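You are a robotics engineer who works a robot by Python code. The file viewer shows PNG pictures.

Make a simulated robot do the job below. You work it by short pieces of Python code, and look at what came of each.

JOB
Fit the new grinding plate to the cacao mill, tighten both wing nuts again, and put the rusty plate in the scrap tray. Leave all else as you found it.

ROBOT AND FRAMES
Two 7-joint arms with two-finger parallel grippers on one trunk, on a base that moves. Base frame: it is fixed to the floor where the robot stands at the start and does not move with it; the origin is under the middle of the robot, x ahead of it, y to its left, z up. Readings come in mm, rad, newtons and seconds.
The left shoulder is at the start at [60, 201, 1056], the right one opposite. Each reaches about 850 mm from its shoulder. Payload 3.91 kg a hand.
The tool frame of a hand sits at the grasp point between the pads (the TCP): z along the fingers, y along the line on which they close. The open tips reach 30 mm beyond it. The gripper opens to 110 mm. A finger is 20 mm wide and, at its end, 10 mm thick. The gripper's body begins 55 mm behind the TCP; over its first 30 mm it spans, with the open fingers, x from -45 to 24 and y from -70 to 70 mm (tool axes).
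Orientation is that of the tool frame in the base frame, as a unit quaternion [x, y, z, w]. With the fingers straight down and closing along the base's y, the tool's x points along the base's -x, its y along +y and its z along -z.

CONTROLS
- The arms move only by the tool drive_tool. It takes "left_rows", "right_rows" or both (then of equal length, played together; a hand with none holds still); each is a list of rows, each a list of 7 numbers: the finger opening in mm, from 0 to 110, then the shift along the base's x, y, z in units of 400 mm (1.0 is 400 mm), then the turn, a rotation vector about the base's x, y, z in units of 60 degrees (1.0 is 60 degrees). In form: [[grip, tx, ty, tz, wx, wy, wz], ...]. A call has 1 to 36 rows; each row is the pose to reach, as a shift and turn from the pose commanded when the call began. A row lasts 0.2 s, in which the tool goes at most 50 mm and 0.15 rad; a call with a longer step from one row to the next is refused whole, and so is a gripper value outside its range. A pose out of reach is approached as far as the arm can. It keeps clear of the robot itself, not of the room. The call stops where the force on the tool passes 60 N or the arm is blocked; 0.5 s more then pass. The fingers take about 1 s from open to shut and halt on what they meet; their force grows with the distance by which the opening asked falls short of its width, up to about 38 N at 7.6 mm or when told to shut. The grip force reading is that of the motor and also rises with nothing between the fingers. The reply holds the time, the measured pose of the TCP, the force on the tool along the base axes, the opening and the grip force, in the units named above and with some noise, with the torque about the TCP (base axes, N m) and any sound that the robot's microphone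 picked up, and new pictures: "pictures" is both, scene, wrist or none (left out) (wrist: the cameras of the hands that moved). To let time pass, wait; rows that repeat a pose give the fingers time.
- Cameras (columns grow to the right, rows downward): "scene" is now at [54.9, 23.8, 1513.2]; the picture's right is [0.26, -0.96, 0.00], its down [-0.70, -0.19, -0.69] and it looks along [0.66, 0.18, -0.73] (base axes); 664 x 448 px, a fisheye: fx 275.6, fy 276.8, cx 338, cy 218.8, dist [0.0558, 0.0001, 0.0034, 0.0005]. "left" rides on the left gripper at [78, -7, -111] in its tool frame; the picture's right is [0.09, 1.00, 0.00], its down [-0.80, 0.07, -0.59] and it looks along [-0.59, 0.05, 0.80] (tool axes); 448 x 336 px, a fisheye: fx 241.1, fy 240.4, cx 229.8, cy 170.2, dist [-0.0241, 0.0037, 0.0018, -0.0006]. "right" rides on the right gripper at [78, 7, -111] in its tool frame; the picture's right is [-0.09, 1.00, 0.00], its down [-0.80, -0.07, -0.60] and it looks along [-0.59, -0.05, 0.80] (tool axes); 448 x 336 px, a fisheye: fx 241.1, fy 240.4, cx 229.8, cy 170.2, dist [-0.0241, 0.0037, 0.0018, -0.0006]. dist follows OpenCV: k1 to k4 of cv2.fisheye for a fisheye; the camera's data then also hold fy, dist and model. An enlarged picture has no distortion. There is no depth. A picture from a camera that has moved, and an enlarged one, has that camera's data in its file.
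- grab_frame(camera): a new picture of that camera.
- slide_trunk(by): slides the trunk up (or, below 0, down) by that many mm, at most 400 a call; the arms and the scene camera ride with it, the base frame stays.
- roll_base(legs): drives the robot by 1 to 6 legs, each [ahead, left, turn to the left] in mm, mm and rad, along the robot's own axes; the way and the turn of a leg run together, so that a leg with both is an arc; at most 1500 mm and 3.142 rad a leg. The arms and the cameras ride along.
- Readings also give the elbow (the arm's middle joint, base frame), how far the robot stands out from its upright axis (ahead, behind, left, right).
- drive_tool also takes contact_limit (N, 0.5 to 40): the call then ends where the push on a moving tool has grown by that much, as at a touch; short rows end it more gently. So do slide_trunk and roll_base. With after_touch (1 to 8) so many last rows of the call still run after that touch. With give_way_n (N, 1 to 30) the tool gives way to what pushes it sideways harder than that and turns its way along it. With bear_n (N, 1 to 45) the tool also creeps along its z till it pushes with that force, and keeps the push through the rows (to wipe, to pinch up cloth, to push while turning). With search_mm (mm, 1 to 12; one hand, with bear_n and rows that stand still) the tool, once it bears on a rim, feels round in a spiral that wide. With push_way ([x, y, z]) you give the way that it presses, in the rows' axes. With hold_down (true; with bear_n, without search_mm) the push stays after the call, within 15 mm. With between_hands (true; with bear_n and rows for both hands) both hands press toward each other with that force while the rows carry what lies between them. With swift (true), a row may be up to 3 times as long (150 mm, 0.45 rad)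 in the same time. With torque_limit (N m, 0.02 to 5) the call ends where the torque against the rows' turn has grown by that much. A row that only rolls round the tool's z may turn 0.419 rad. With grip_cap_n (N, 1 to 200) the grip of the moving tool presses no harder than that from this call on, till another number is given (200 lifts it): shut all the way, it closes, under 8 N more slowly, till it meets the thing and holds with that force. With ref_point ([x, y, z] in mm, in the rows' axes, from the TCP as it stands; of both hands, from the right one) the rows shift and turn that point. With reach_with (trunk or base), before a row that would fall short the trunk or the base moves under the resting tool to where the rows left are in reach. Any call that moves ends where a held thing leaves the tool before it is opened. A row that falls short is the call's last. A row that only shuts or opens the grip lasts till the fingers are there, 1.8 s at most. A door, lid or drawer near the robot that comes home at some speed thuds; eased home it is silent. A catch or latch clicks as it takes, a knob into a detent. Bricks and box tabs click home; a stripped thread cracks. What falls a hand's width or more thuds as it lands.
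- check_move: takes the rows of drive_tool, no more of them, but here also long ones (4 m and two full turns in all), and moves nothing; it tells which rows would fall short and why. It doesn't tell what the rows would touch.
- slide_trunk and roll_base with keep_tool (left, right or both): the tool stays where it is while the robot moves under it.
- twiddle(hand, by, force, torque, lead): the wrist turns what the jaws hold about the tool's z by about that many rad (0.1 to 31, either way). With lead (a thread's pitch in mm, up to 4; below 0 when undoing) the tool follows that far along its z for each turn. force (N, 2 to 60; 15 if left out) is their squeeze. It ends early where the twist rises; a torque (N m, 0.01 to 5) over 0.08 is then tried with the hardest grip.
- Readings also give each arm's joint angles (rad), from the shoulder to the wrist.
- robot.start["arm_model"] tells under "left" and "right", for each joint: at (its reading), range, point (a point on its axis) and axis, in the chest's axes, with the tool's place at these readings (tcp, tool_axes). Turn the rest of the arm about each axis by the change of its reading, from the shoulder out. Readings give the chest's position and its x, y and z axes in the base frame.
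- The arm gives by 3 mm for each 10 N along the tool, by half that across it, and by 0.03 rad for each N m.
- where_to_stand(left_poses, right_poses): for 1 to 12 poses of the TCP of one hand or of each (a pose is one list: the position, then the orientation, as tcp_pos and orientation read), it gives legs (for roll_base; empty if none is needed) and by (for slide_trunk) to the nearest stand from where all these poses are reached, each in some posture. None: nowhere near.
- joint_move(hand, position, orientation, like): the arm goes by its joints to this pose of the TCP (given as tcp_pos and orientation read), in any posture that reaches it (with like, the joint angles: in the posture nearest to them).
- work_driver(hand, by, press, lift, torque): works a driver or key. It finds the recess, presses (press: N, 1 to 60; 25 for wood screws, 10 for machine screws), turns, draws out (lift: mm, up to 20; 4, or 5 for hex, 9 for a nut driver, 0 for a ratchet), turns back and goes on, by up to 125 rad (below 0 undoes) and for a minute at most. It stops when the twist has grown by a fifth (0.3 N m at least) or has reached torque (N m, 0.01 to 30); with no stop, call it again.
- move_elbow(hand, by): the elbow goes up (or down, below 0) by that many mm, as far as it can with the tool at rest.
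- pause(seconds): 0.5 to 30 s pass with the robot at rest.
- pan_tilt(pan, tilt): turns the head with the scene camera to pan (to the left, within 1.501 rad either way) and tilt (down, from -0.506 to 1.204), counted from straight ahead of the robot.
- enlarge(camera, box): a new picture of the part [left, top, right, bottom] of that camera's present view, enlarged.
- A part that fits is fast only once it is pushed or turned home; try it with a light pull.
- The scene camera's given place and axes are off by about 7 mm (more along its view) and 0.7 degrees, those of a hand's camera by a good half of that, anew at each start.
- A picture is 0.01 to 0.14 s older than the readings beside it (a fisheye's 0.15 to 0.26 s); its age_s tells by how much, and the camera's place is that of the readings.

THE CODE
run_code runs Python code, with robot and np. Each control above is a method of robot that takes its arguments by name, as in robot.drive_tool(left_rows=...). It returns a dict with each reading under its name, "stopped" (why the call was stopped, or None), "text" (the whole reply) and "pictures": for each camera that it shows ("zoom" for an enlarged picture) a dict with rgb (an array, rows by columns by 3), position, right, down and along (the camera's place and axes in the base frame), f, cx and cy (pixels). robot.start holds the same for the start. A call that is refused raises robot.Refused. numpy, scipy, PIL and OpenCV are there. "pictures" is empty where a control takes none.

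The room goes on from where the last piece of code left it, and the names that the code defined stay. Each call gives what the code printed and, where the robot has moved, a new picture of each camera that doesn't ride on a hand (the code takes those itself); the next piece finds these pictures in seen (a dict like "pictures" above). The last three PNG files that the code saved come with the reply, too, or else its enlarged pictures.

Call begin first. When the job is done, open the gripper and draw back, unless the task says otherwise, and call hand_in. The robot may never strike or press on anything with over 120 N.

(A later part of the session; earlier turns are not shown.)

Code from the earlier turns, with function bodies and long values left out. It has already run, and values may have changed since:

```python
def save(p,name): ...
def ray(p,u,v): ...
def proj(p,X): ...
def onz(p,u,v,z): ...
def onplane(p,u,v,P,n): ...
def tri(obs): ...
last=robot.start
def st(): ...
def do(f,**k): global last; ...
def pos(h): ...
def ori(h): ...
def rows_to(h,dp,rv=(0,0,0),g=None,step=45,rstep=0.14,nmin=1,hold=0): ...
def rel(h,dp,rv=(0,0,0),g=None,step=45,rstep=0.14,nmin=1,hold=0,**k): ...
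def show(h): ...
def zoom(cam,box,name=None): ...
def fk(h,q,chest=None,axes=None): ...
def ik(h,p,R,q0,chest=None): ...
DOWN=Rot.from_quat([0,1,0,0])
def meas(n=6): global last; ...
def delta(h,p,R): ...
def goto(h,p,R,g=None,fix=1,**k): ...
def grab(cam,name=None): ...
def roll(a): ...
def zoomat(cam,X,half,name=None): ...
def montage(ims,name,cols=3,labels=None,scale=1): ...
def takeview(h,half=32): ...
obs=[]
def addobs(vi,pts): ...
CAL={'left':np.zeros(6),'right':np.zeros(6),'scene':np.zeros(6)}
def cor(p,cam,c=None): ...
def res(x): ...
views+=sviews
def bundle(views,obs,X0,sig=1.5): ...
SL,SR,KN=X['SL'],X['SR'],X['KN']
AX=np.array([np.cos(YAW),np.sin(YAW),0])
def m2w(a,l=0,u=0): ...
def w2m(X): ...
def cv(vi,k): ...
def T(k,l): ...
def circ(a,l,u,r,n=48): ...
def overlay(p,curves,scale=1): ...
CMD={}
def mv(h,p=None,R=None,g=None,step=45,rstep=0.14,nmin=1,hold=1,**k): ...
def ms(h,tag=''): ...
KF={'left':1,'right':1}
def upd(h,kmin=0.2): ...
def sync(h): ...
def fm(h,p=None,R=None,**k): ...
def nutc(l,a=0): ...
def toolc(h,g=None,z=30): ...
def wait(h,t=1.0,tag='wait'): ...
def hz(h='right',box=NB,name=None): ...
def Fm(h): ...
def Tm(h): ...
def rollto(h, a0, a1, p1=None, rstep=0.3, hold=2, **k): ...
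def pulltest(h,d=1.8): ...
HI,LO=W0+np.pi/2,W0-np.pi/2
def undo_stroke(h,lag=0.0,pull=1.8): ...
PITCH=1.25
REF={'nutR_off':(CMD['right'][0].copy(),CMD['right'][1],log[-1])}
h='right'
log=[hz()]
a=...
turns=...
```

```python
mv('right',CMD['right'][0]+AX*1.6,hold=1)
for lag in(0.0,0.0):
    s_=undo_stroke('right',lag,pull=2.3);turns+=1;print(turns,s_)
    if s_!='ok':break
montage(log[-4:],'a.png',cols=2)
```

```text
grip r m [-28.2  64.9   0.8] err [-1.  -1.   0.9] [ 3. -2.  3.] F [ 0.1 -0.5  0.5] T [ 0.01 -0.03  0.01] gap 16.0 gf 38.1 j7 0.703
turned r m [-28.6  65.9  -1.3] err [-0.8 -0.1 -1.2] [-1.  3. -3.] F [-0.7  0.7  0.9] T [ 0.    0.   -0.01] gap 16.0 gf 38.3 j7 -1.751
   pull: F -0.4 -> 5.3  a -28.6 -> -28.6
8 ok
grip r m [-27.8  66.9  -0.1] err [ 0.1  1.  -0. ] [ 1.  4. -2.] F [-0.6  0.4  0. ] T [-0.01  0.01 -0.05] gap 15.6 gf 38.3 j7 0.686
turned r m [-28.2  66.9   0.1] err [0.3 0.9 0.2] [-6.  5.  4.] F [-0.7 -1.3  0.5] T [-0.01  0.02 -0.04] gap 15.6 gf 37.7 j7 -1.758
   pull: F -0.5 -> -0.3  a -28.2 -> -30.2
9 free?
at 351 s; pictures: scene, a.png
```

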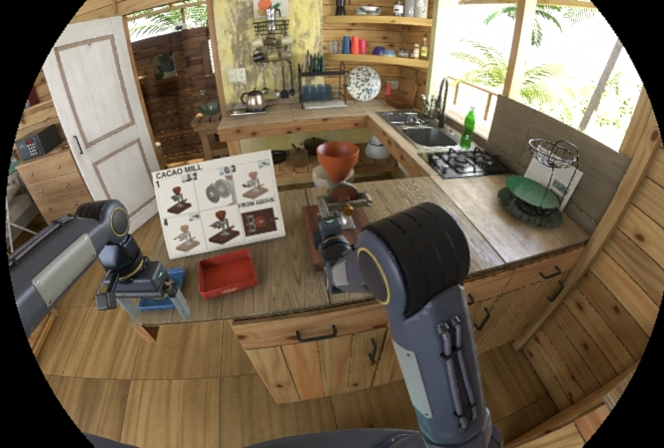

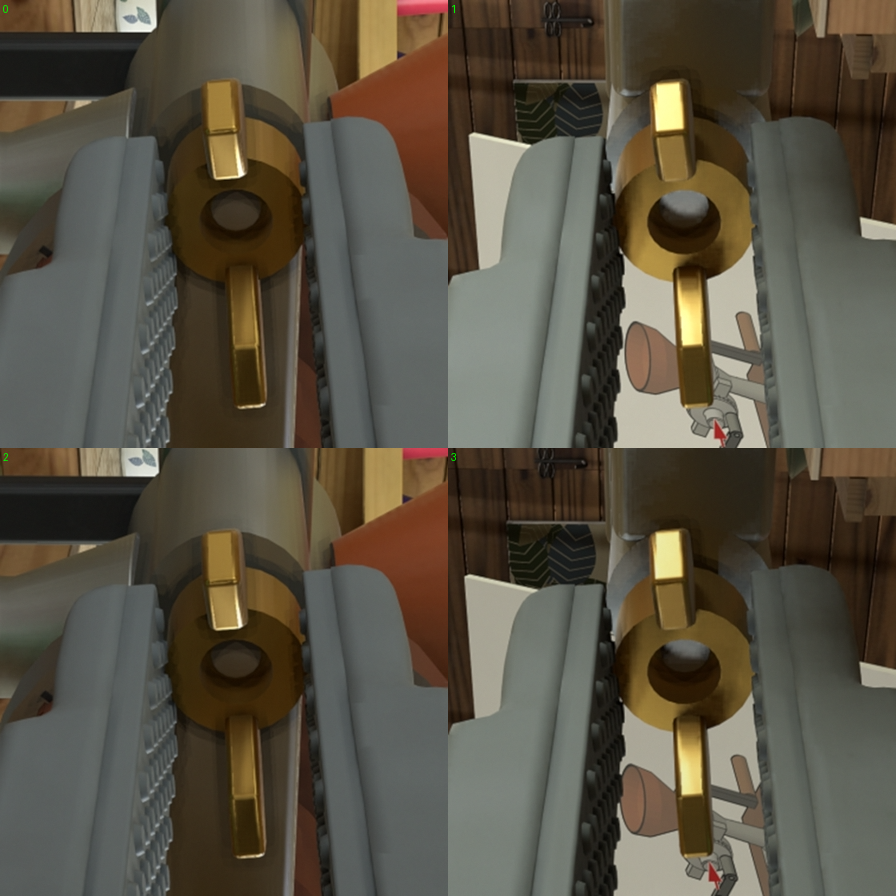

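```python
REF['nutL_off']=(CMD['right'][0].copy(),CMD['right'][1],log[-1])
ims=[]
for d in(3,3,4,10):
    r=mv('right',CMD['right'][0]-AX*d,step=1.5,hold=2);ms('right');ims.append(hz())
    if np.linalg.norm(Fm('right'))>5:raise SystemExit
REF['nutL_inhand']=ims[-1]
fm('right',m2w(-100,66,0));ms('right')
rollto('right',LO,0,rstep=0.25);upd('right');ms('right')
NL=np.array([610,-505.])
fm('right',m2w(-110,-140,0));
fm('right',np.r_[NL,1030],DOWN,rstep=0.1,hold=2);show('right');ms('right')
fm('right',np.r_[NL,970],DOWN);show('right')
fm('right',np.r_[NL,945],DOWN,step=10);show('right')
montage(ims+[hz(),grab('right')],'a.png')
```

```text
r m [-33.6  66.3  -0.2] err [ 0.3  0.3 -0.1] [-4.  5.  2.] F [-0.1 -0.8 -0.2] T [-0.04 -0.01 -0.01] gap 15.6 gf 37.7 j7 -1.758
 r m [-36.2  67.6  -0.1] err [ 0.7  1.7 -0. ] [-3.  4.  3.] F [-0.6  0.2 -0.3] T [ 0.    0.01 -0.01] gap 15.6 gf 38.4 j7 -1.758
 r m [-41.8  67.1  -0.2] err [-1.   1.1 -0.1] [-3.  4.  3.] F [0.8 0.6 0.5] T [ 0.    0.   -0.01] gap 15.6 gf 38.0 j7 -1.759
 r m [-50.1  66.6  -0.7] err [ 0.7  0.7 -0.6] [-3.  4.  3.] F [-0.  -0.2  1. ] T [-0.01  0.01  0.01] gap 15.6 gf 38.9 j7 -1.759
 r m [-100.4   65.8   -1.5] err [-0.3 -0.1 -1.2] [-3.  4.  1.] F [ 0.6 -0.1  0.9] T [-0.04  0.04  0.  ] gap 15.6 gf 38.0 j7 -1.772
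 r m [-100.7   65.9   -0.6] err [-0.5 -0.  -0.3] [ 1.  1. -1.] F [ 0.4 -1.2 -0.4] T [-0.01  0.02  0.02] gap 15.6 gf 38.3 j7 -0.414
right pos [ 610.8 -503.9 1029.3] q [-0.001, 1.0, 0.0, -0.001] F [0.8, -1.3, -0.9] T [0.03, 0.01, 0.02] gap 15.6 gf 37.7 j [0.009, 0.586, -0.103, 1.237, -0.305, 1.299, -0.016] elb [308.7, -501.2, 1320.8]
 r m [-139.4 -169.3  -56. ] err [ 0.7  0.8 -0.6] [0. 2. 2.] F [ 0.7 -1.4 -0.9] T [0.03 0.01 0.02] gap 15.6 gf 37.7 j7 -0.016
right pos [ 609.6 -503.   970.5] q [-0.001, 1.0, 0.0, 0.0] F [-0.5, 0.7, -0.3] T [-0.02, 0.02, -0.01] gap 15.6 gf 38.3 j [0.042, 0.646, -0.112, 1.33, -0.311, 1.138, -0.005] elb [320.9, -496.5, 1306.5]
right pos [ 609.  -504.9  944.3] q [-0.001, 1.0, 0.0, 0.0] F [0.0, 0.9, -0.2] T [0.0, 0.0, -0.01] gap 15.6 gf 37.7 j [0.059, 0.681, -0.117, 1.354, -0.312, 1.075, -0.005] elb [332.3, -502.8, 1300.4]
at 367 s; pictures: scene, a.png
```

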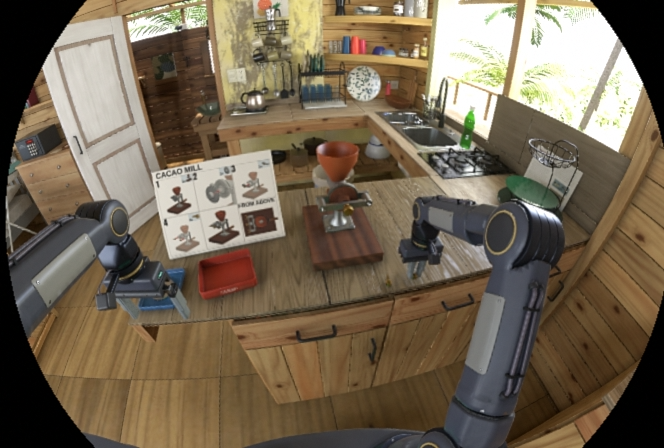

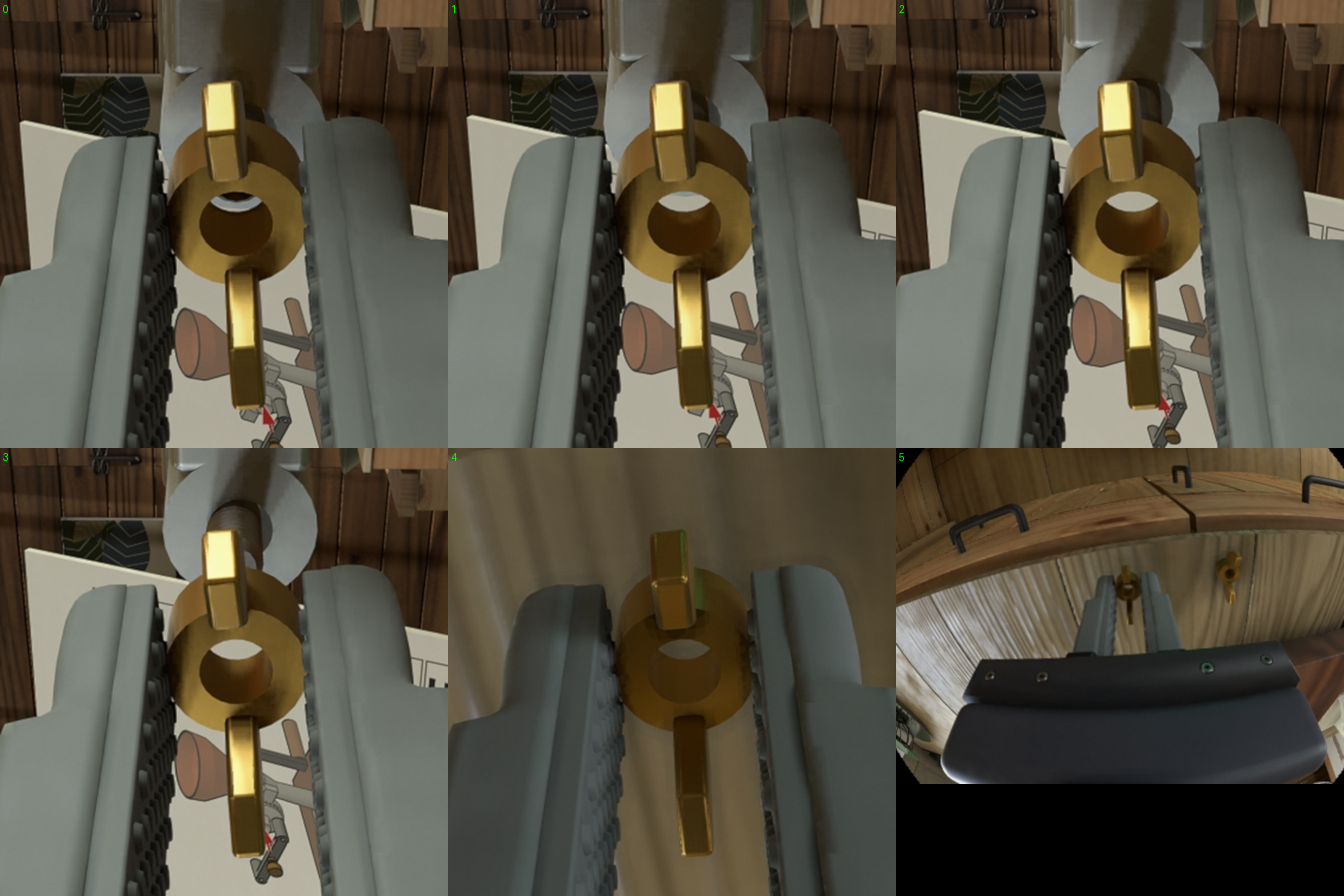

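```python
r=mv('right',np.r_[NL,926],step=0.8,contact_limit=2.5);show('right')
assert r['stopped']
REF['nutL_down']=(np.r_[NL,pos('right')[2]],DOWN)
r=mv('right',g=15,hold=2);r=mv('right',g=22,hold=2);r=mv('right',g=34,hold=2);show('right')
z1=hz();REF['nutL_open']=z1
fm('right',np.r_[NL,960],step=10);z2=hz();show('right')
fm('right',np.r_[NL,1030]);z3=grab('right')
fm('right',m2w(-110,-66,0),roll(0),rstep=0.1,hold=2);show('right')
fm('right',m2w(-90,0,0),roll(0),g=54);show('right')
montage([z1,z2,z3],'a.png')
zs=zoomat('scene',m2w(10,0),30,'b.png')
```

```text
STOPPED: stopped in row 21 (right hand): the force on the tool changed by as much as was asked; the commanded pose now lies on the row's line, as far along as the tool got
right pos [ 610.9 -504.8  930.5] q [-0.001, 1.0, 0.0, 0.0] F [0.2, -0.5, 1.5] T [-0.01, 0.02, 0.0] gap 15.6 gf 38.3 j [0.068, 0.703, -0.119, 1.363, -0.314, 1.042, -0.005] elb [337.9, -502.9, 1294.6]
right pos [ 610.9 -504.4  930.1] q [-0.001, 1.0, 0.0, -0.001] F [0.5, -0.2, -0.5] T [0.01, -0.01, 0.02] gap 33.6 gf 0.3 j [0.068, 0.705, -0.119, 1.361, -0.314, 1.045, -0.003] elb [335.5, -501.5, 1296.1]
right pos [ 609.  -503.8  959.3] q [-0.002, 1.0, 0.0, -0.001] F [0.2, 0.2, 0.8] T [-0.01, -0.03, -0.04] gap 33.6 gf 0.1 j [0.049, 0.663, -0.115, 1.335, -0.309, 1.117, -0.009] elb [330.5, -502.3, 1301.0]
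right pos [ 630.5 -398.6 1085.4] q [-0.026, 0.707, 0.029, 0.706] F [0.1, 0.4, 0.5] T [0.02, -0.01, -0.02] gap 33.6 gf 0.1 j [-0.778, 0.702, -0.99, 2.162, -0.159, -1.093, 0.302] elb [276.5, -344.5, 1355.8]
right pos [ 646.7 -330.7 1086.5] q [-0.029, 0.705, 0.031, 0.708] F [-0.6, 0.1, -0.9] T [-0.01, -0.01, -0.01] gap 53.6 gf 0.0 j [-0.911, 0.799, -0.93, 2.094, 0.061, -1.012, 0.237] elb [268.7, -299.6, 1344.5]
at 384 s; pictures: scene, a.png, b.png
```

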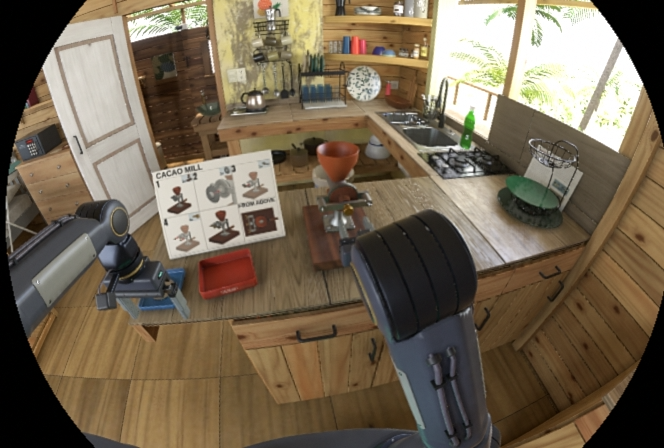

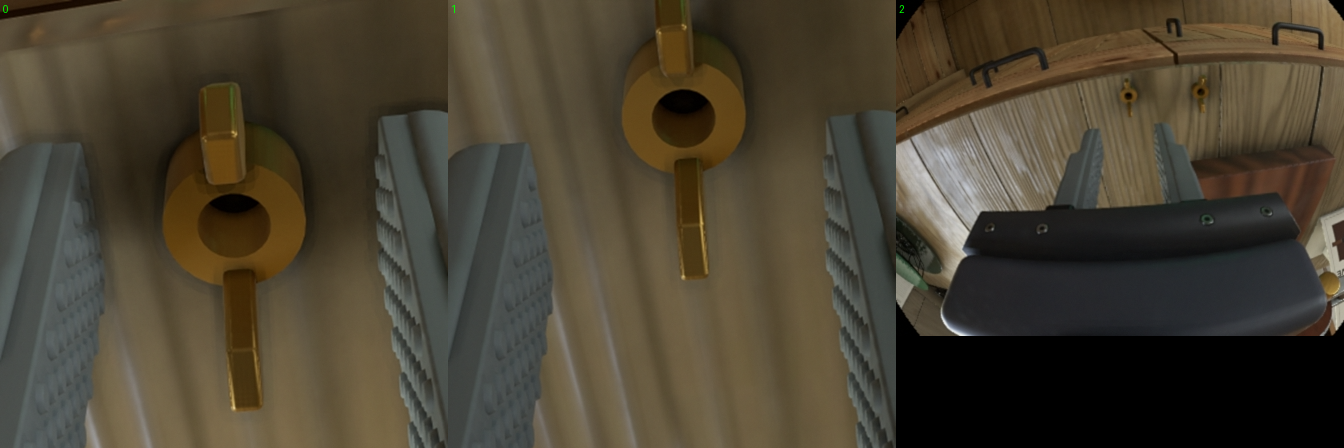

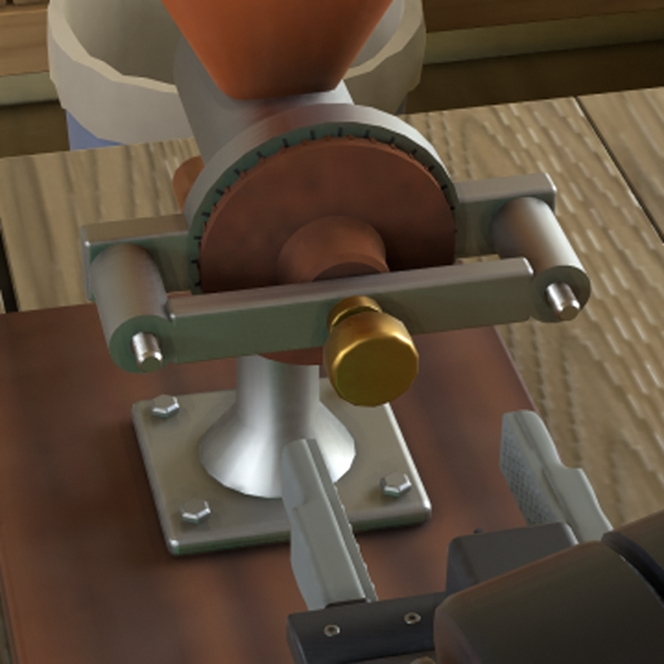

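```python
h='right'
rollto(h,0,np.pi/2,rstep=0.2);upd(h);ms(h)
fm(h,m2w(-75,0,0),roll(np.pi/2));ms(h)
fm(h,m2w(-60,0,0),roll(np.pi/2));ms(h)
fm(h,m2w(-42,0,0),roll(np.pi/2),step=5,contact_limit=4);ms(h)
fm(h,m2w(-25,0,0),roll(np.pi/2),step=4,contact_limit=4);ms(h);show(h)
z0=hz(box=[170,90,290,210])
mv(h,g=36,hold=1); mv(h,g=0,hold=4); ms(h,'grip');wait(h)
z1=hz(box=[170,90,290,210]);z2=grab(h)
a=np.pi/2
for d in(0.012,0.012,0.012,-0.036):
    rollto(h,a,a+d,hold=3);a+=d;ms(h,f'{a-np.pi/2:.3f}')
montage([z0,z1,z2],'a.png')
```

```text
r m [-88.3  -2.2   1.5] err [ 1.3 -1.8  1. ] [ 5.  4. -2.] F [0.7 0.7 0.5] T [-0.01 -0.01  0.  ] gap 53.6 gf 0.1 j7 1.396
 r m [-75.5   0.4   0.8] err [-0.4  0.3  0.6] [ 1.  1. -3.] F [ 0.1 -0.4 -0.4] T [-0.03  0.   -0.01] gap 53.6 gf 0.1 j7 1.396
 r m [-59.1   0.1   0.3] err [0.7 0.1 0.2] [ 2.  5. -3.] F [ 0.1 -0.1 -1.6] T [-0.01  0.03  0.02] gap 53.6 gf 0.0 j7 1.401
 r m [-42.7  -1.6   0.7] err [-0.6 -1.3  0.5] [ 2.  1. -2.] F [-0.2  0.9 -0.4] T [-0.01  0.01  0.01] gap 53.6 gf 0.0 j7 1.405
 r m [-24.4   0.4   0.6] err [0.5 0.3 0.5] [ 0.  3. -3.] F [-0.2  0.  -0.6] T [ 0.02 -0.   -0.02] gap 53.6 gf 0.0 j7 1.424
right pos [ 711.6 -325.4 1085.9] q [0.481, 0.52, 0.518, 0.479] F [-0.2, 0.0, -0.6] T [0.02, 0.0, -0.02] gap 53.6 gf 0.0 j [-0.471, 0.712, -0.401, 1.855, 0.099, -0.908, 1.424] elb [318.2, -394.7, 1332.6]
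grip r m [-25.7  -0.5  -0.6] err [-0.8 -0.6 -0.7] [-2. -9. -1.] F [-0.1  1.8  0.5] T [ 0.02 -0.1   0.01] gap 26.8 gf 38.0 j7 1.424
wait r m [-25.7  -0.5  -0.6] err [-0.8 -0.6 -0.7] [-2. -9. -1.] F [-0.5  1.1  0.6] T [ 0.05 -0.09 -0.01] gap 26.8 gf 37.6 j7 1.424
0.012 r m [-23.7  -0.2  -0.2] err [ 1.1 -0.3 -0.3] [-9. -2.  0.] F [0.3 0.7 0.1] T [-0.2  -0.1   0.05] gap 26.8 gf 37.9 j7 1.428
0.024 r m [-25.5   0.3   0.6] err [-0.6  0.2  0.5] [-13. -13.   1.] F [-0.4  0.1  1.7] T [-0.31 -0.2   0.01] gap 26.8 gf 38.0 j7 1.436
0.036 r m [-25.5   0.1   0.9] err [-0.6  0.   0.8] [-10.  -4.   1.] F [ 0.9 -0.3  1.2] T [-0.34 -0.07  0.  ] gap 26.8 gf 37.9 j7 1.447
0.000 r m [-25.5   0.    0.7] err [-0.6 -0.1  0.6] [ 9. -6.  2.] F [0.4 0.3 0.9] T [ 0.23 -0.19 -0.01] gap 26.8 gf 38.1 j7 1.433
at 397 s; pictures: scene, a.png
```

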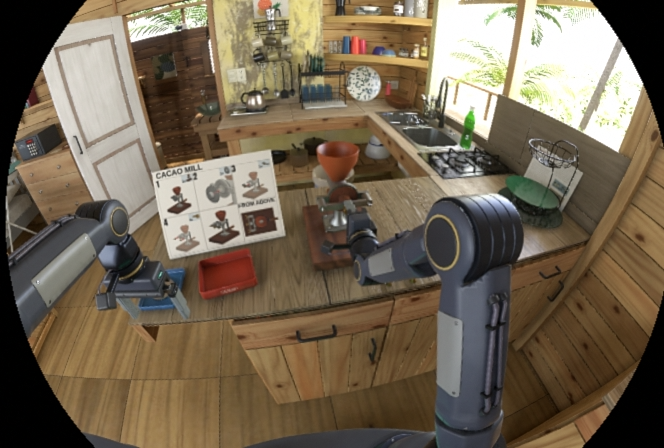

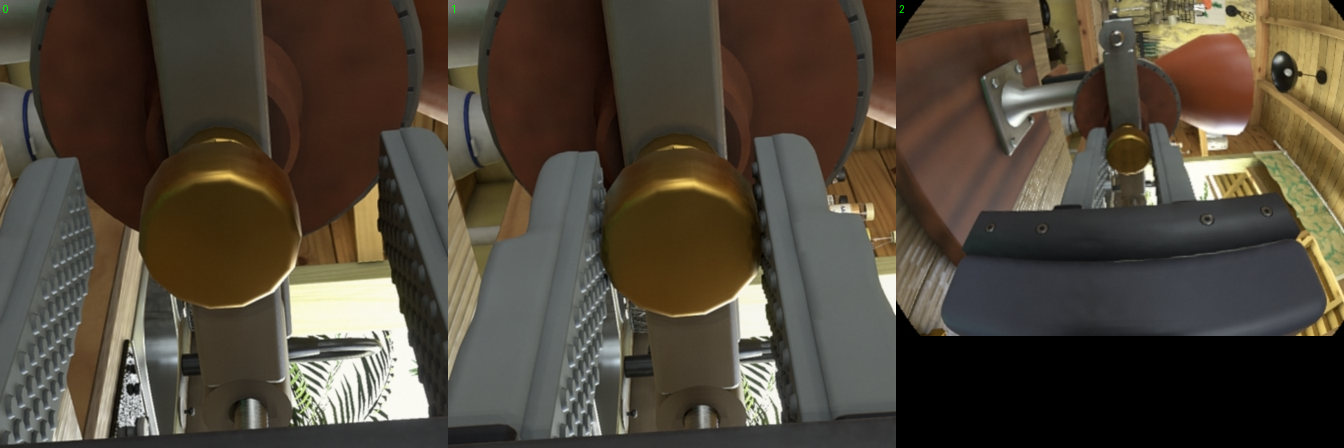

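```python
def P_(t=0.6): do(robot.pause,seconds=t)
mv(h,g=36,hold=3);P_();ms(h,'open')
mv(h,g=0,hold=4);P_();ms(h,'grip')
BB=[150,10,310,210]
def bshot():
    P_();return {'top':hz(box=[190,5,260,75]),'bot':hz(box=[195,150,265,220]),'raw':grab('right'),'cmd':(CMD['right'][0].copy(),CMD['right'][1]),'sc':zoomat('scene',m2w(10,0),30)}
BR=[bshot()]
for d in(3,7,10,10,10,8):
    r=mv(h,CMD[h][0]-AX*d,step=2,hold=2);P_();ms(h)
    if r['stopped'] or np.linalg.norm(Fm(h))>10:break
BR.append(bshot())
montage([b[k] for b in BR for k in('top','bot','raw')],'a.png');save(BR[-1]['sc'],'b.png')
```

```text
open r m [-25.1  -0.4   0.7] err [-0.2 -0.5  0.6] [-0. -3.  3.] F [-0.1 -0.2 -0.2] T [ 0.    0.04 -0.01] gap 35.7 gf 0.0 j7 1.426
grip r m [-25.2  -0.7   0.7] err [-0.3 -0.8  0.6] [-1. -2.  4.] F [0.  0.4 0.7] T [ 0.01 -0.    0.02] gap 26.8 gf 37.5 j7 1.426
 r m [-26.6  -1.7   0.1] err [ 1.3 -1.8 -0. ] [-0. -1.  5.] F [-0.2 -0.2  0.1] T [-0.02  0.1   0.02] gap 26.8 gf 38.2 j7 1.422
 r m [-34.1  -1.   -0.1] err [ 0.7 -1.1 -0.2] [-1. -2.  4.] F [-0.8 -0.7  0.5] T [-0.03  0.02  0.  ] gap 26.8 gf 38.0 j7 1.419
 r m [-43.7  -1.2  -1.3] err [ 1.2 -1.3 -1.4] [-1. -8.  2.] F [ 1.3 -1.6  0.4] T [-0.05 -0.16 -0.07] gap 26.8 gf 38.5 j7 1.414
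 r m [-54.9  -0.4  -0.8] err [ 0.  -0.5 -0.9] [0. 1. 3.] F [-0.3 -0.8  0.3] T [-0.01  0.12 -0.01] gap 26.8 gf 37.7 j7 1.405
 r m [-64.4  -0.4  -0.4] err [ 0.5 -0.5 -0.5] [-3. -2.  4.] F [-0.2  1.2  0.1] T [-0.02  0.05  0.05] gap 26.8 gf 38.1 j7 1.403
 r m [-72.6   0.2   0.1] err [ 0.3  0.2 -0. ] [-1. -4.  2.] F [0.  0.  0.7] T [-0.03 -0.01  0.  ] gap 26.8 gf 38.2 j7 1.398
at 415 s; pictures: scene, a.png, b.png
```

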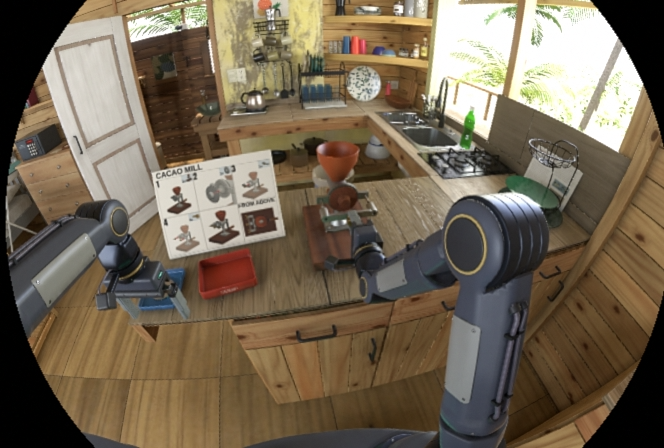

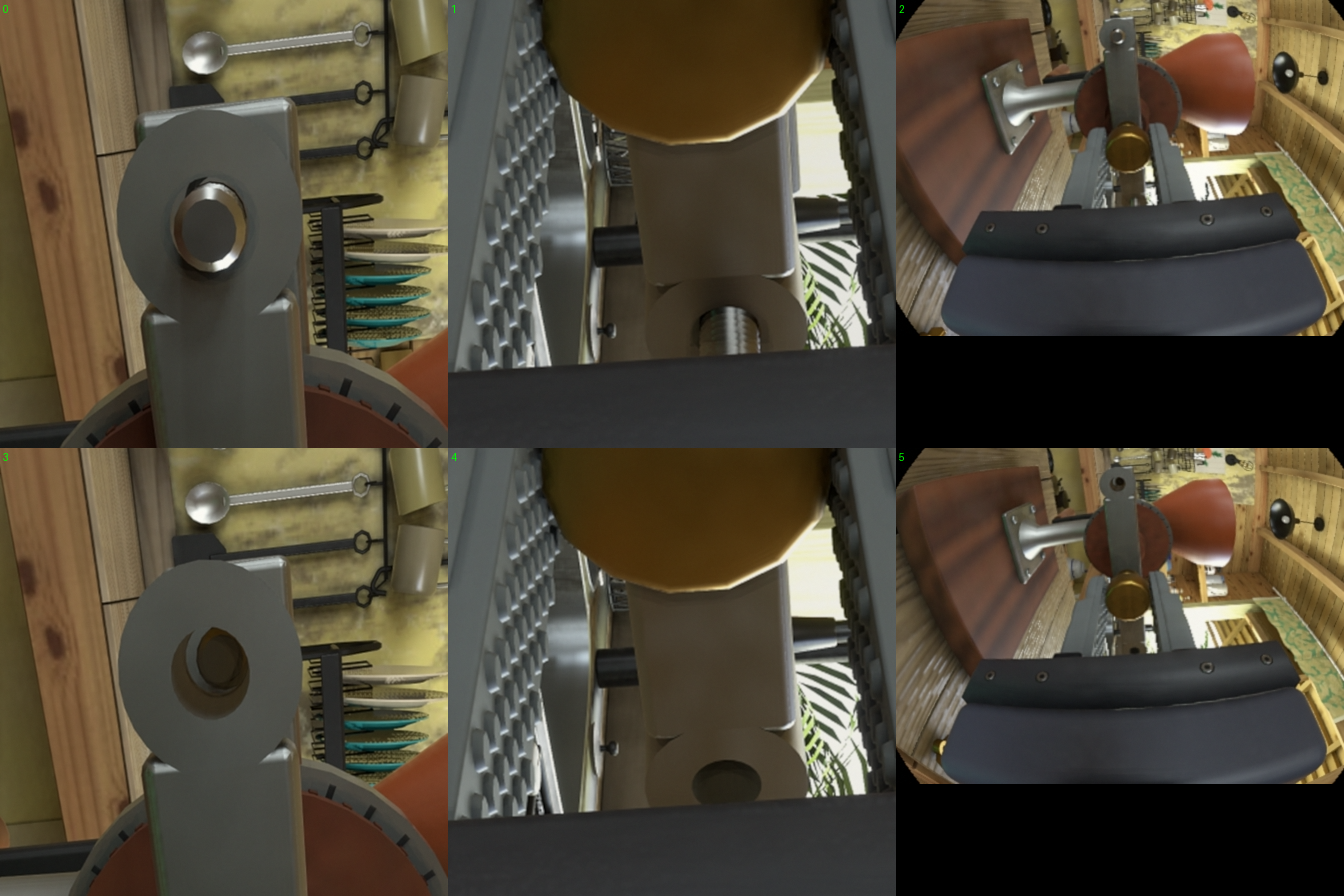

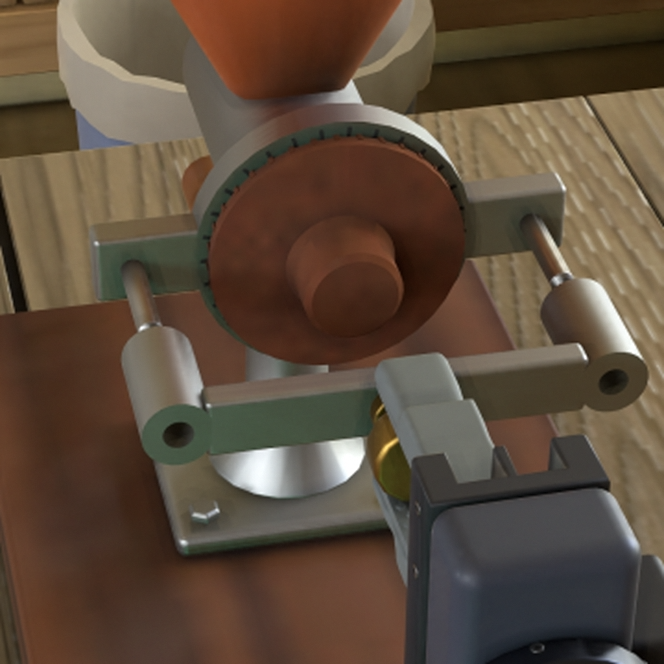

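```python
for d in(5,5,8):
    r=mv(h,CMD[h][0]-AX*d,step=2,hold=2);BR.append(bshot());ms(h)
    if r['stopped'] or np.linalg.norm(Fm(h))>10:break
montage([b[k] for b in BR[-3:] for k in('top','bot')],'a.png',cols=2,scale=0.8);montage([b['sc'] for b in BR[-3:]],'b.png',cols=3,scale=0.7)
```

```text
r m [-78.    0.1  -0.3] err [-0.1 -0.  -0.4] [0. 1. 3.] F [-0.1  0.1 -0.7] T [0.02 0.1  0.03] gap 26.8 gf 38.4 j7 1.393
 r m [-82.7  -1.    0.1] err [ 0.2 -1.1 -0. ] [0. 1. 3.] F [-0.1  0.3  0.1] T [-0.03  0.12 -0.03] gap 26.8 gf 38.0 j7 1.391
 r m [-90.5  -0.8  -0.3] err [ 0.4 -0.9 -0.4] [0. 1. 3.] F [ 0.9 -0.7  0.4] T [-0.02  0.09  0.  ] gap 26.8 gf 38.2 j7 1.386
at 421 s; pictures: scene, a.png, b.png
```

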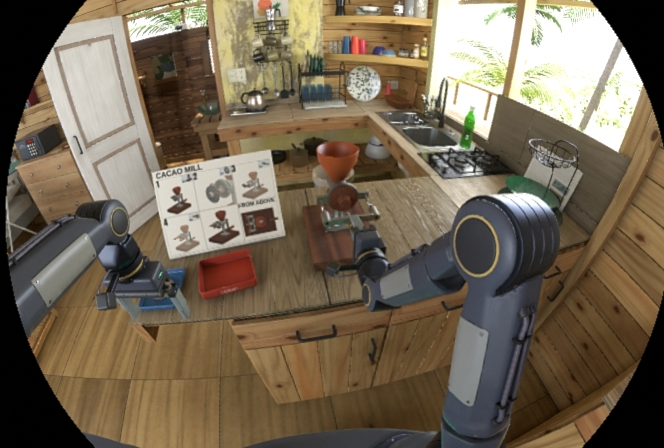

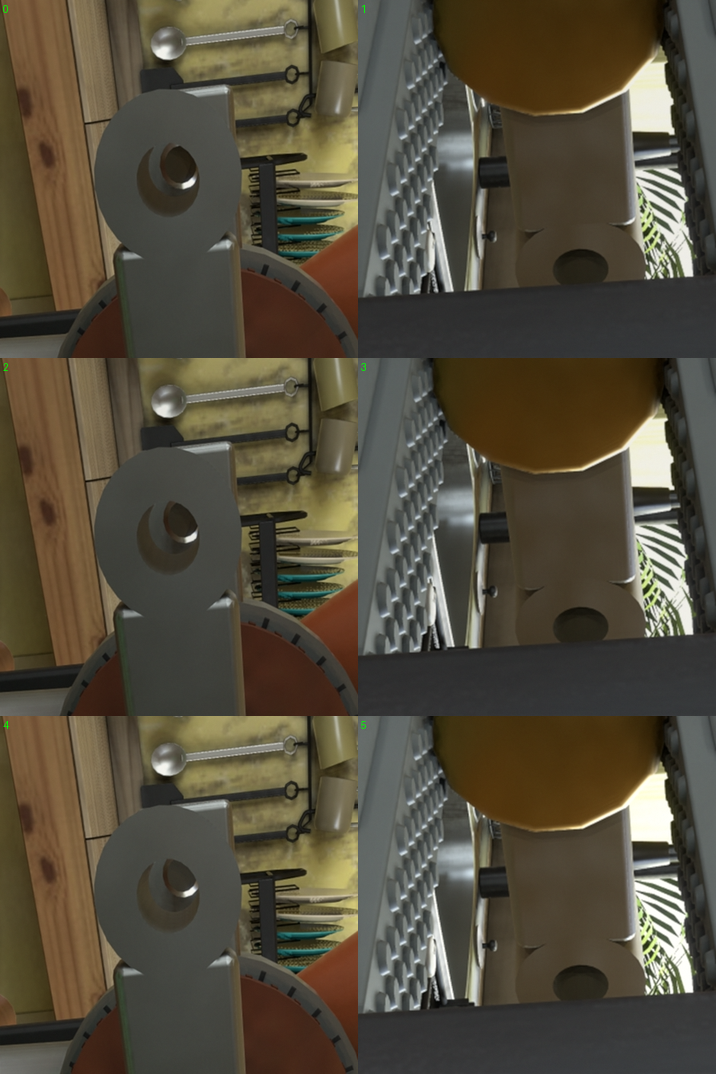

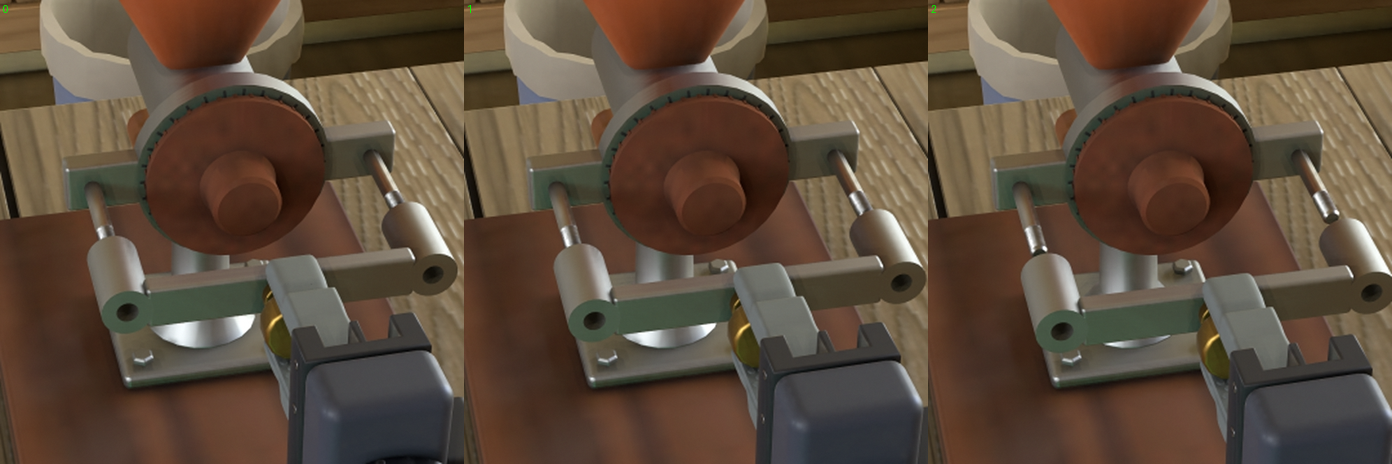

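```python
fm(h,m2w(-120,0,0),step=15);ms(h)
fm(h,m2w(-130,-270,0),step=25);ms(h);show(h)
bs=bshot()
sync('left')
for a_ in(0,np.pi/2,-np.pi/2):
    dp,rv=delta('left',m2w(-110,0,0),roll(a_))
    print(a_,robot.check_move(left_rows=rows_to('left',dp,rv))['text'])
ch=np.array(last['chest position'])
for a_ in(0,np.pi/2,-np.pi/2,np.pi):
  for q0 in (last['left_joint angles'],[-0.6,1,0,1.4,-0.8,-1,0],[-0.6,1,0,1.4,0.8,-1,0]):
    q,e=ik('left',m2w(10),roll(a_),np.array(q0),ch);print(a_,q,round(e,1),fk('left',q,ch)[2][3])
```

```text
r m [-119.1   -1.5    0.2] err [ 0.8 -1.2  0.1] [0. 1. 3.] F [0.1 0.6 0.3] T [-0.    0.1  -0.02] gap 26.8 gf 38.0 j7 1.384
 r m [-129.9 -270.1    0.3] err [ 0.1 -0.1  0.2] [0. 1. 2.] F [-0.4 -0.1  0.7] T [0.01 0.11 0.  ] gap 26.8 gf 38.2 j7 2.004
right pos [ 628.4 -603.6 1085.6] q [0.479, 0.521, 0.52, 0.478] F [-0.4, -0.1, 0.7] T [0.0, 0.11, 0.0] gap 26.8 gf 38.2 j [0.086, 0.449, -0.614, 1.918, -0.829, -1.084, 2.004] elb [267.7, -514.7, 1336.6]
0 every row is in reach
1.5707963267948966 every row is in reach
-1.5707963267948966 every row is in reach
0 [-0.6    1.183  0.118  1.168 -2.311  1.087  2.154] 0.0 [ 378.111 -121.592 1237.279]
0 [-0.503  1.202  0.302  1.168  0.723 -1.156 -1.067] 0.0 [ 396.119 -100.572 1223.134]
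0 [-0.734  1.184 -0.133  1.168  0.975 -0.98  -0.891] 0.0 [ 352.169 -152.859 1248.253]
1.5707963267948966 [-0.734  1.183 -0.132  1.168 -2.168  0.981  0.68 ] 0.0 [ 352.245 -152.688 1248.297]
1.5707963267948966 [-0.66   1.179  0.006  1.168  0.896 -1.04  -2.515] 0.0 [ 366.663 -135.326 1243.34 ]
1.5707963267948966 [-0.854  1.212 -0.361  1.168  1.106 -0.873 -2.383] 0.0 [ 327.701 -183.027 1249.773]
-1.5707963267948966 [-0.582  1.185  0.152  1.168  0.812 -1.1    0.568] 0.0 [ 381.511 -117.662 1234.998]
-1.5707963267948966 [-0.3    1.311  0.723  1.168  0.449 -1.289  0.291] 0.0 [ 431.992  -60.575 1171.371]
-1.5707963267948966 [-0.574  1.186  0.167  1.168  0.803 -1.106  0.562] 0.0 [ 383.009 -115.898 1233.956]
3.141592653589793 [-0.848  1.21  -0.35   1.168 -2.043  0.879 -0.816] 0.0 [ 328.963 -181.393 1249.959]
3.141592653589793 [-1.171  1.501 -1.132  1.168 -1.467  0.421 -0.677] 0.0 [ 251.302 -283.149 1184.815]
3.141592653589793 [-0.365  1.264  0.581  1.168  0.547 -1.249  1.939] 0.0 [ 420.952  -72.493 1191.963]
at 425 s; pictures: scene, 505_zoom.png, 506_zoom.png, 509_zoom.png
```

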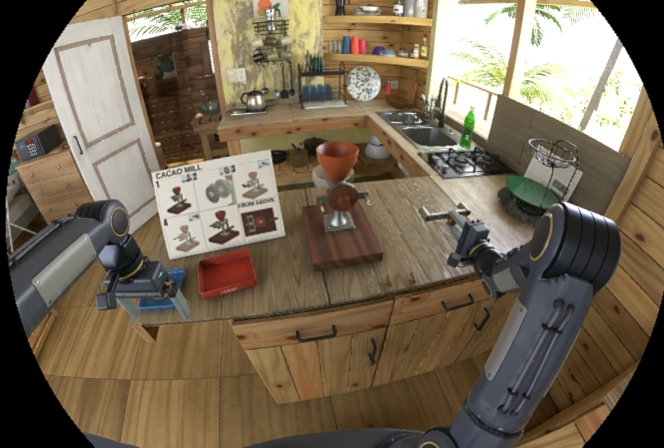

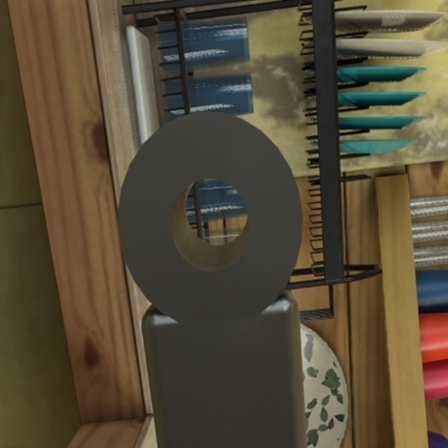

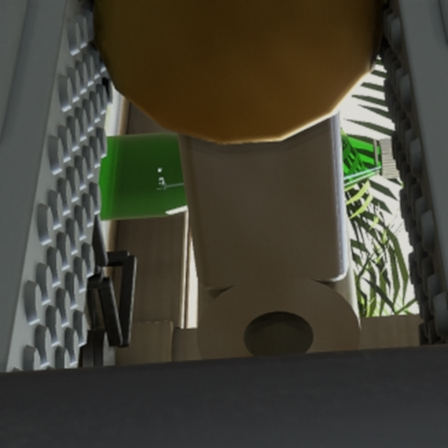

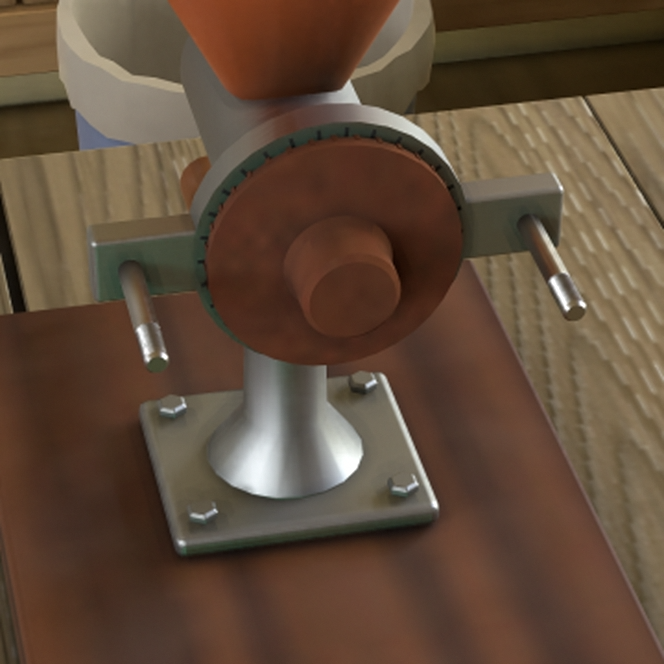

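```python
h='left'
fm(h,[620,60,1110],roll(0),rstep=0.1,hold=2);show(h)
fm(h,m2w(-100,0,0),roll(0));show(h);ms(h)
HUB=m2w(22,0,0)
def takeview2(h,pts,half=32):
    P_()
    v={'raw':grab(h),'hand':h,'tcp':pos(h),'R':ori(h)}
    for k,X in pts.items(): v[k]=zoomat(h,X,half)
    views.append(v);return v
nL=len(views)
PT={'SL':SL,'SR':SR,'HUB':HUB}
takeview2(h,PT)
for a_ in(-1.4,-2.8):
    rollto(h,a_+1.4,a_,rstep=0.2);upd(h);show(h);ms(h)
    takeview2(h,PT)
montage([v[k] for v in views[nL:] for k in PT],'a.png')
```

```text
left pos [ 617.6   60.6 1111. ] q [-0.027, 0.707, 0.029, 0.706] F [0.4, -0.1, -0.4] T [0.03, -0.01, -0.04] gap 110.2 gf 0.0 j [2.169, -0.953, 1.688, 2.183, -0.188, -1.065, 0.714] elb [275.1, -144.1, 1318.3]
left pos [ 636.4 -331.  1085.2] q [-0.028, 0.708, 0.03, 0.705] F [0.9, 0.4, -0.1] T [-0.03, -0.01, -0.03] gap 110.2 gf 0.1 j [1.703, -1.351, 2.147, 1.546, 1.496, -0.59, -0.518] elb [162.9, -280.2, 1237.4]
 l m [-99.8   1.   -0.1] err [ 0.1  0.6 -0.1] [2. 3. 0.] F [ 0.9  0.3 -0.1] T [-0.03 -0.01 -0.03] gap 110.2 gf 0.1 j7 -0.518
left pos [ 635.3 -331.4 1085.5] q [-0.477, 0.521, -0.434, 0.559] F [0.1, 0.6, -0.6] T [0.01, 0.01, 0.01] gap 110.2 gf 0.0 j [1.737, -1.307, 2.217, 1.543, 1.452, -0.651, 0.871] elb [172.5, -272.2, 1248.3]
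 l m [-100.9    0.6    0.2] err [-0.7  0.2  0.2] [-2. -2.  1.] F [ 0.1  0.6 -0.6] T [0.01 0.01 0.01] gap 110.2 gf 0.0 j7 0.871
left pos [ 635.7 -331.3 1085.6] q [0.703, -0.092, 0.69, -0.147] F [-0.7, -0.1, 1.3] T [0.01, 0.0, -0.02] gap 110.2 gf 0.1 j [1.782, -1.251, 2.306, 1.545, 1.391, -0.719, 2.251] elb [187.9, -257.1, 1264.1]
 l m [-100.5    0.7    0.3] err [-0.3  0.3  0.2] [-2.  5. -1.] F [-0.7 -0.   1.3] T [ 0.01 -0.   -0.02] gap 110.2 gf 0.1 j7 2.251
at 440 s; pictures: scene, a.png
```

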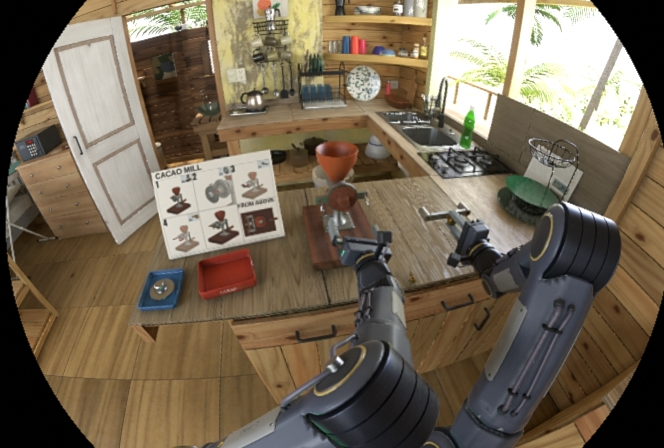

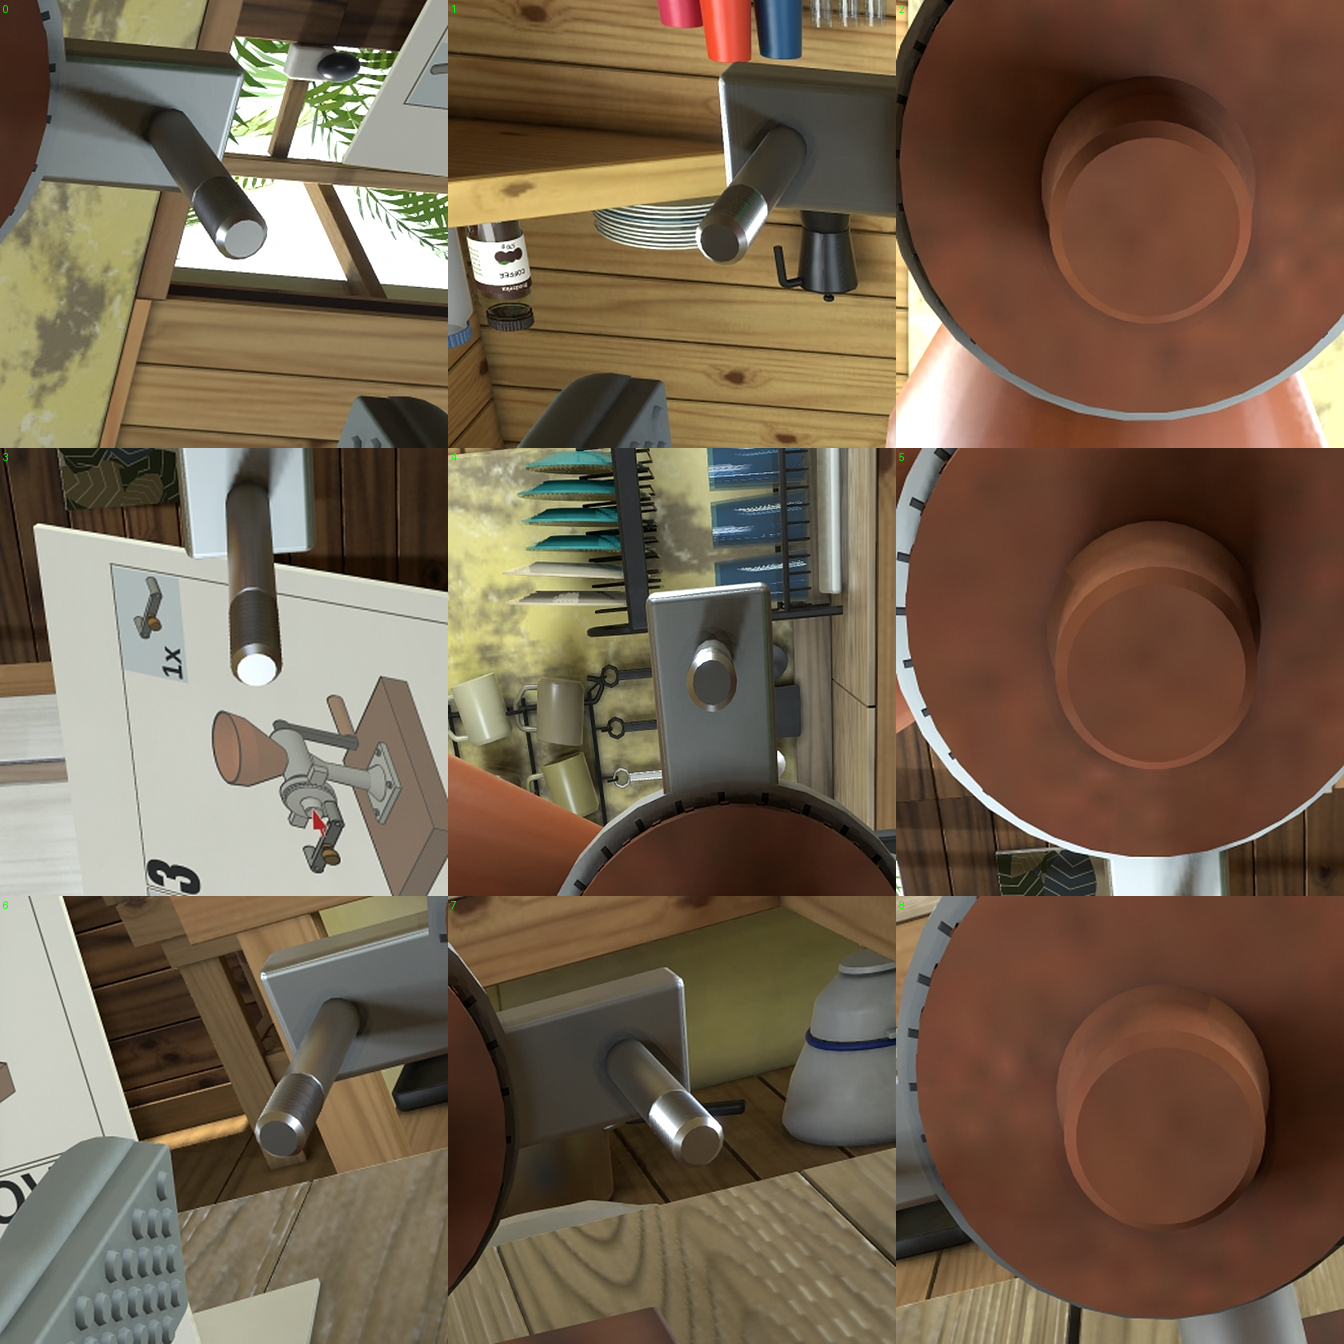

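```python
addobs(nL,{'SL':(244,238),'SR':(270,242),'HUB':(255,226)})
addobs(nL+1,{'SL':(257,221),'SR':(264,234),'HUB':(260,224)})
addobs(nL+2,{'SL':(279,242),'SR':(253,247),'HUB':(269,240)})
C,N,X,s,sd=bundle(views,obs,{'SL':SL,'SR':SR,'KN':KN,'HUB':HUB})
print(C);print({k:w2m(v) for k,v in X.items()});print(N[nL:]*[1,1,1,1e3,1e3,1e3]);print(s.fun[:2*len(obs)].reshape(-1,6).round(1)[nL:]);print(sd[:6],sd[-3:],2*s.cost)
CAL.update(C);NV=N
rollto(h,-2.8,0,rstep=0.25);upd(h)
fm(h,m2w(-130,0,20),roll(0))
fm(h,[600,-50,1130],roll(0));show(h)
fm(h,[560,120,1150],roll(0));show(h)
ch=np.array(last['chest position'])
q,e=ik('left',np.array([560,120,1150]),roll(0),np.array([0.3,0.3,0.3,2.2,0,-1.0,0]),ch);print(q,e,fk('left',q,ch)[2][3])
```

```text
{'left': array([-5.007, -0.249,  3.022, -0.001, -0.   , -0.001]), 'right': array([-0.325,  1.998,  0.364,  0.005, -0.007,  0.002]), 'scene': array([-0.492,  1.933,  3.426, -0.007, -0.008, -0.008])}
{'SL': array([-0.02 , 65.675, -0.013]), 'SR': array([ -0.329, -66.455,  -0.23 ]), 'KN': array([-16.543,  -0.443,  -0.188]), 'HUB': array([23.551, -0.525, -0.837])}
[[ 0.031 -0.43  -0.106 -0.332  0.242 -0.98 ]
 [ 0.231 -0.292  0.263  0.424 -0.864 -0.85 ]
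 [-0.212 -0.713 -0.586  0.11   1.396 -1.509]]
[[ 0.3  0.1  0.4 -0.2 -0.4  0.1]
 [-0.1 -0.  -0.4 -0.2  0.7  0.5]
 [-0.1  0.2 -0.4  0.  -0.  -0.6]]
[1.33  1.472 1.521 0.006 0.005 0.004] [1.3   0.344 0.312] 58.383058047334146
left pos [ 600.4  -51.1 1128.6] q [-0.028, 0.708, 0.027, 0.706] F [0.8, 0.3, 0.9] T [0.01, 0.0, 0.02] gap 110.2 gf 0.0 j [1.899, -0.749, 1.962, 2.217, 0.284, -0.862, 0.157] elb [194.4, -117.7, 1363.8]
left pos [ 560.9  122.7 1151.6] q [-0.03, 0.705, 0.03, 0.708] F [0.3, -0.7, -0.3] T [0.01, 0.0, -0.01] gap 110.2 gf 0.1 j [2.094, -0.255, 1.691, 2.276, -0.393, -0.895, 0.183] elb [161.7, 43.8, 1390.0]
[ 0.434  0.052  0.165  2.275 -0.27  -0.8   -0.162] 0.0007637138459539967 [ 136.089  121.531 1370.857]
at 447 s; pictures: scene
```

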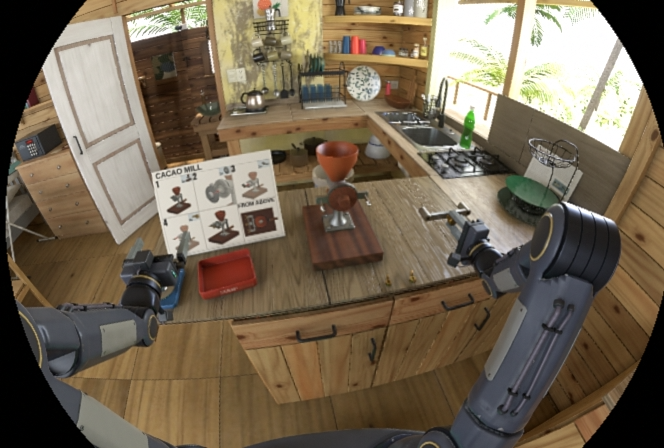

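```python
tgt=np.array([600,80,1150.])
q,e=ik('left',tgt,roll(0),np.array([0.0,0.4,0.0,2.1,0,-0.9,0]),ch);print(q,e)
q0=np.array(last['left_joint angles'])
for t in np.linspace(0,1,6): 
    a_,b_,c_=fk('left',q0+(q-q0)*t,ch);print(a_,c_[3])
r=do(robot.joint_move,hand='left',position=list(map(float,tgt)),orientation=list(map(float,roll(0).as_quat())),like=list(map(float,q)))
show('left');CMD['left']=[tgt,roll(0)];KF['left']=3;ms('left')
```

```text
[ 0.02   0.175 -0.09   2.193 -0.043 -0.824 -0.302] 0.0005745739608850606
[ 559.978  118.993 1153.166] [ 162.745   41.594 1388.878]
[ 551.822  126.789 1201.03 ] [ 126.274   59.969 1388.639]
[ 550.893  134.31  1216.954] [ 111.664   89.221 1381.847]
[ 562.337  131.667 1205.342] [ 120.788  115.445 1373.542]
[ 581.568  112.705 1178.058] [ 147.373  126.171 1368.245]
[ 600.   80. 1150.] [ 178.971  114.082 1368.614]
left pos [ 600.5   80.2 1150.6] q [-0.032, 0.707, 0.029, 0.706] F [-0.1, 0.7, -0.4] T [0.02, -0.01, -0.03] gap 110.2 gf 0.0 j [0.024, 0.169, -0.072, 2.197, -0.019, -0.826, -0.319] elb [178.4, 117.4, 1366.8]
 l m [-102.2  413.7   65.3] err [0.5 0.2 0.6] [-4.  2.  5.] F [-0.   0.7 -0.4] T [ 0.02 -0.01 -0.03] gap 110.2 gf 0.0 j7 -0.319
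at 451 s; pictures: scene
```

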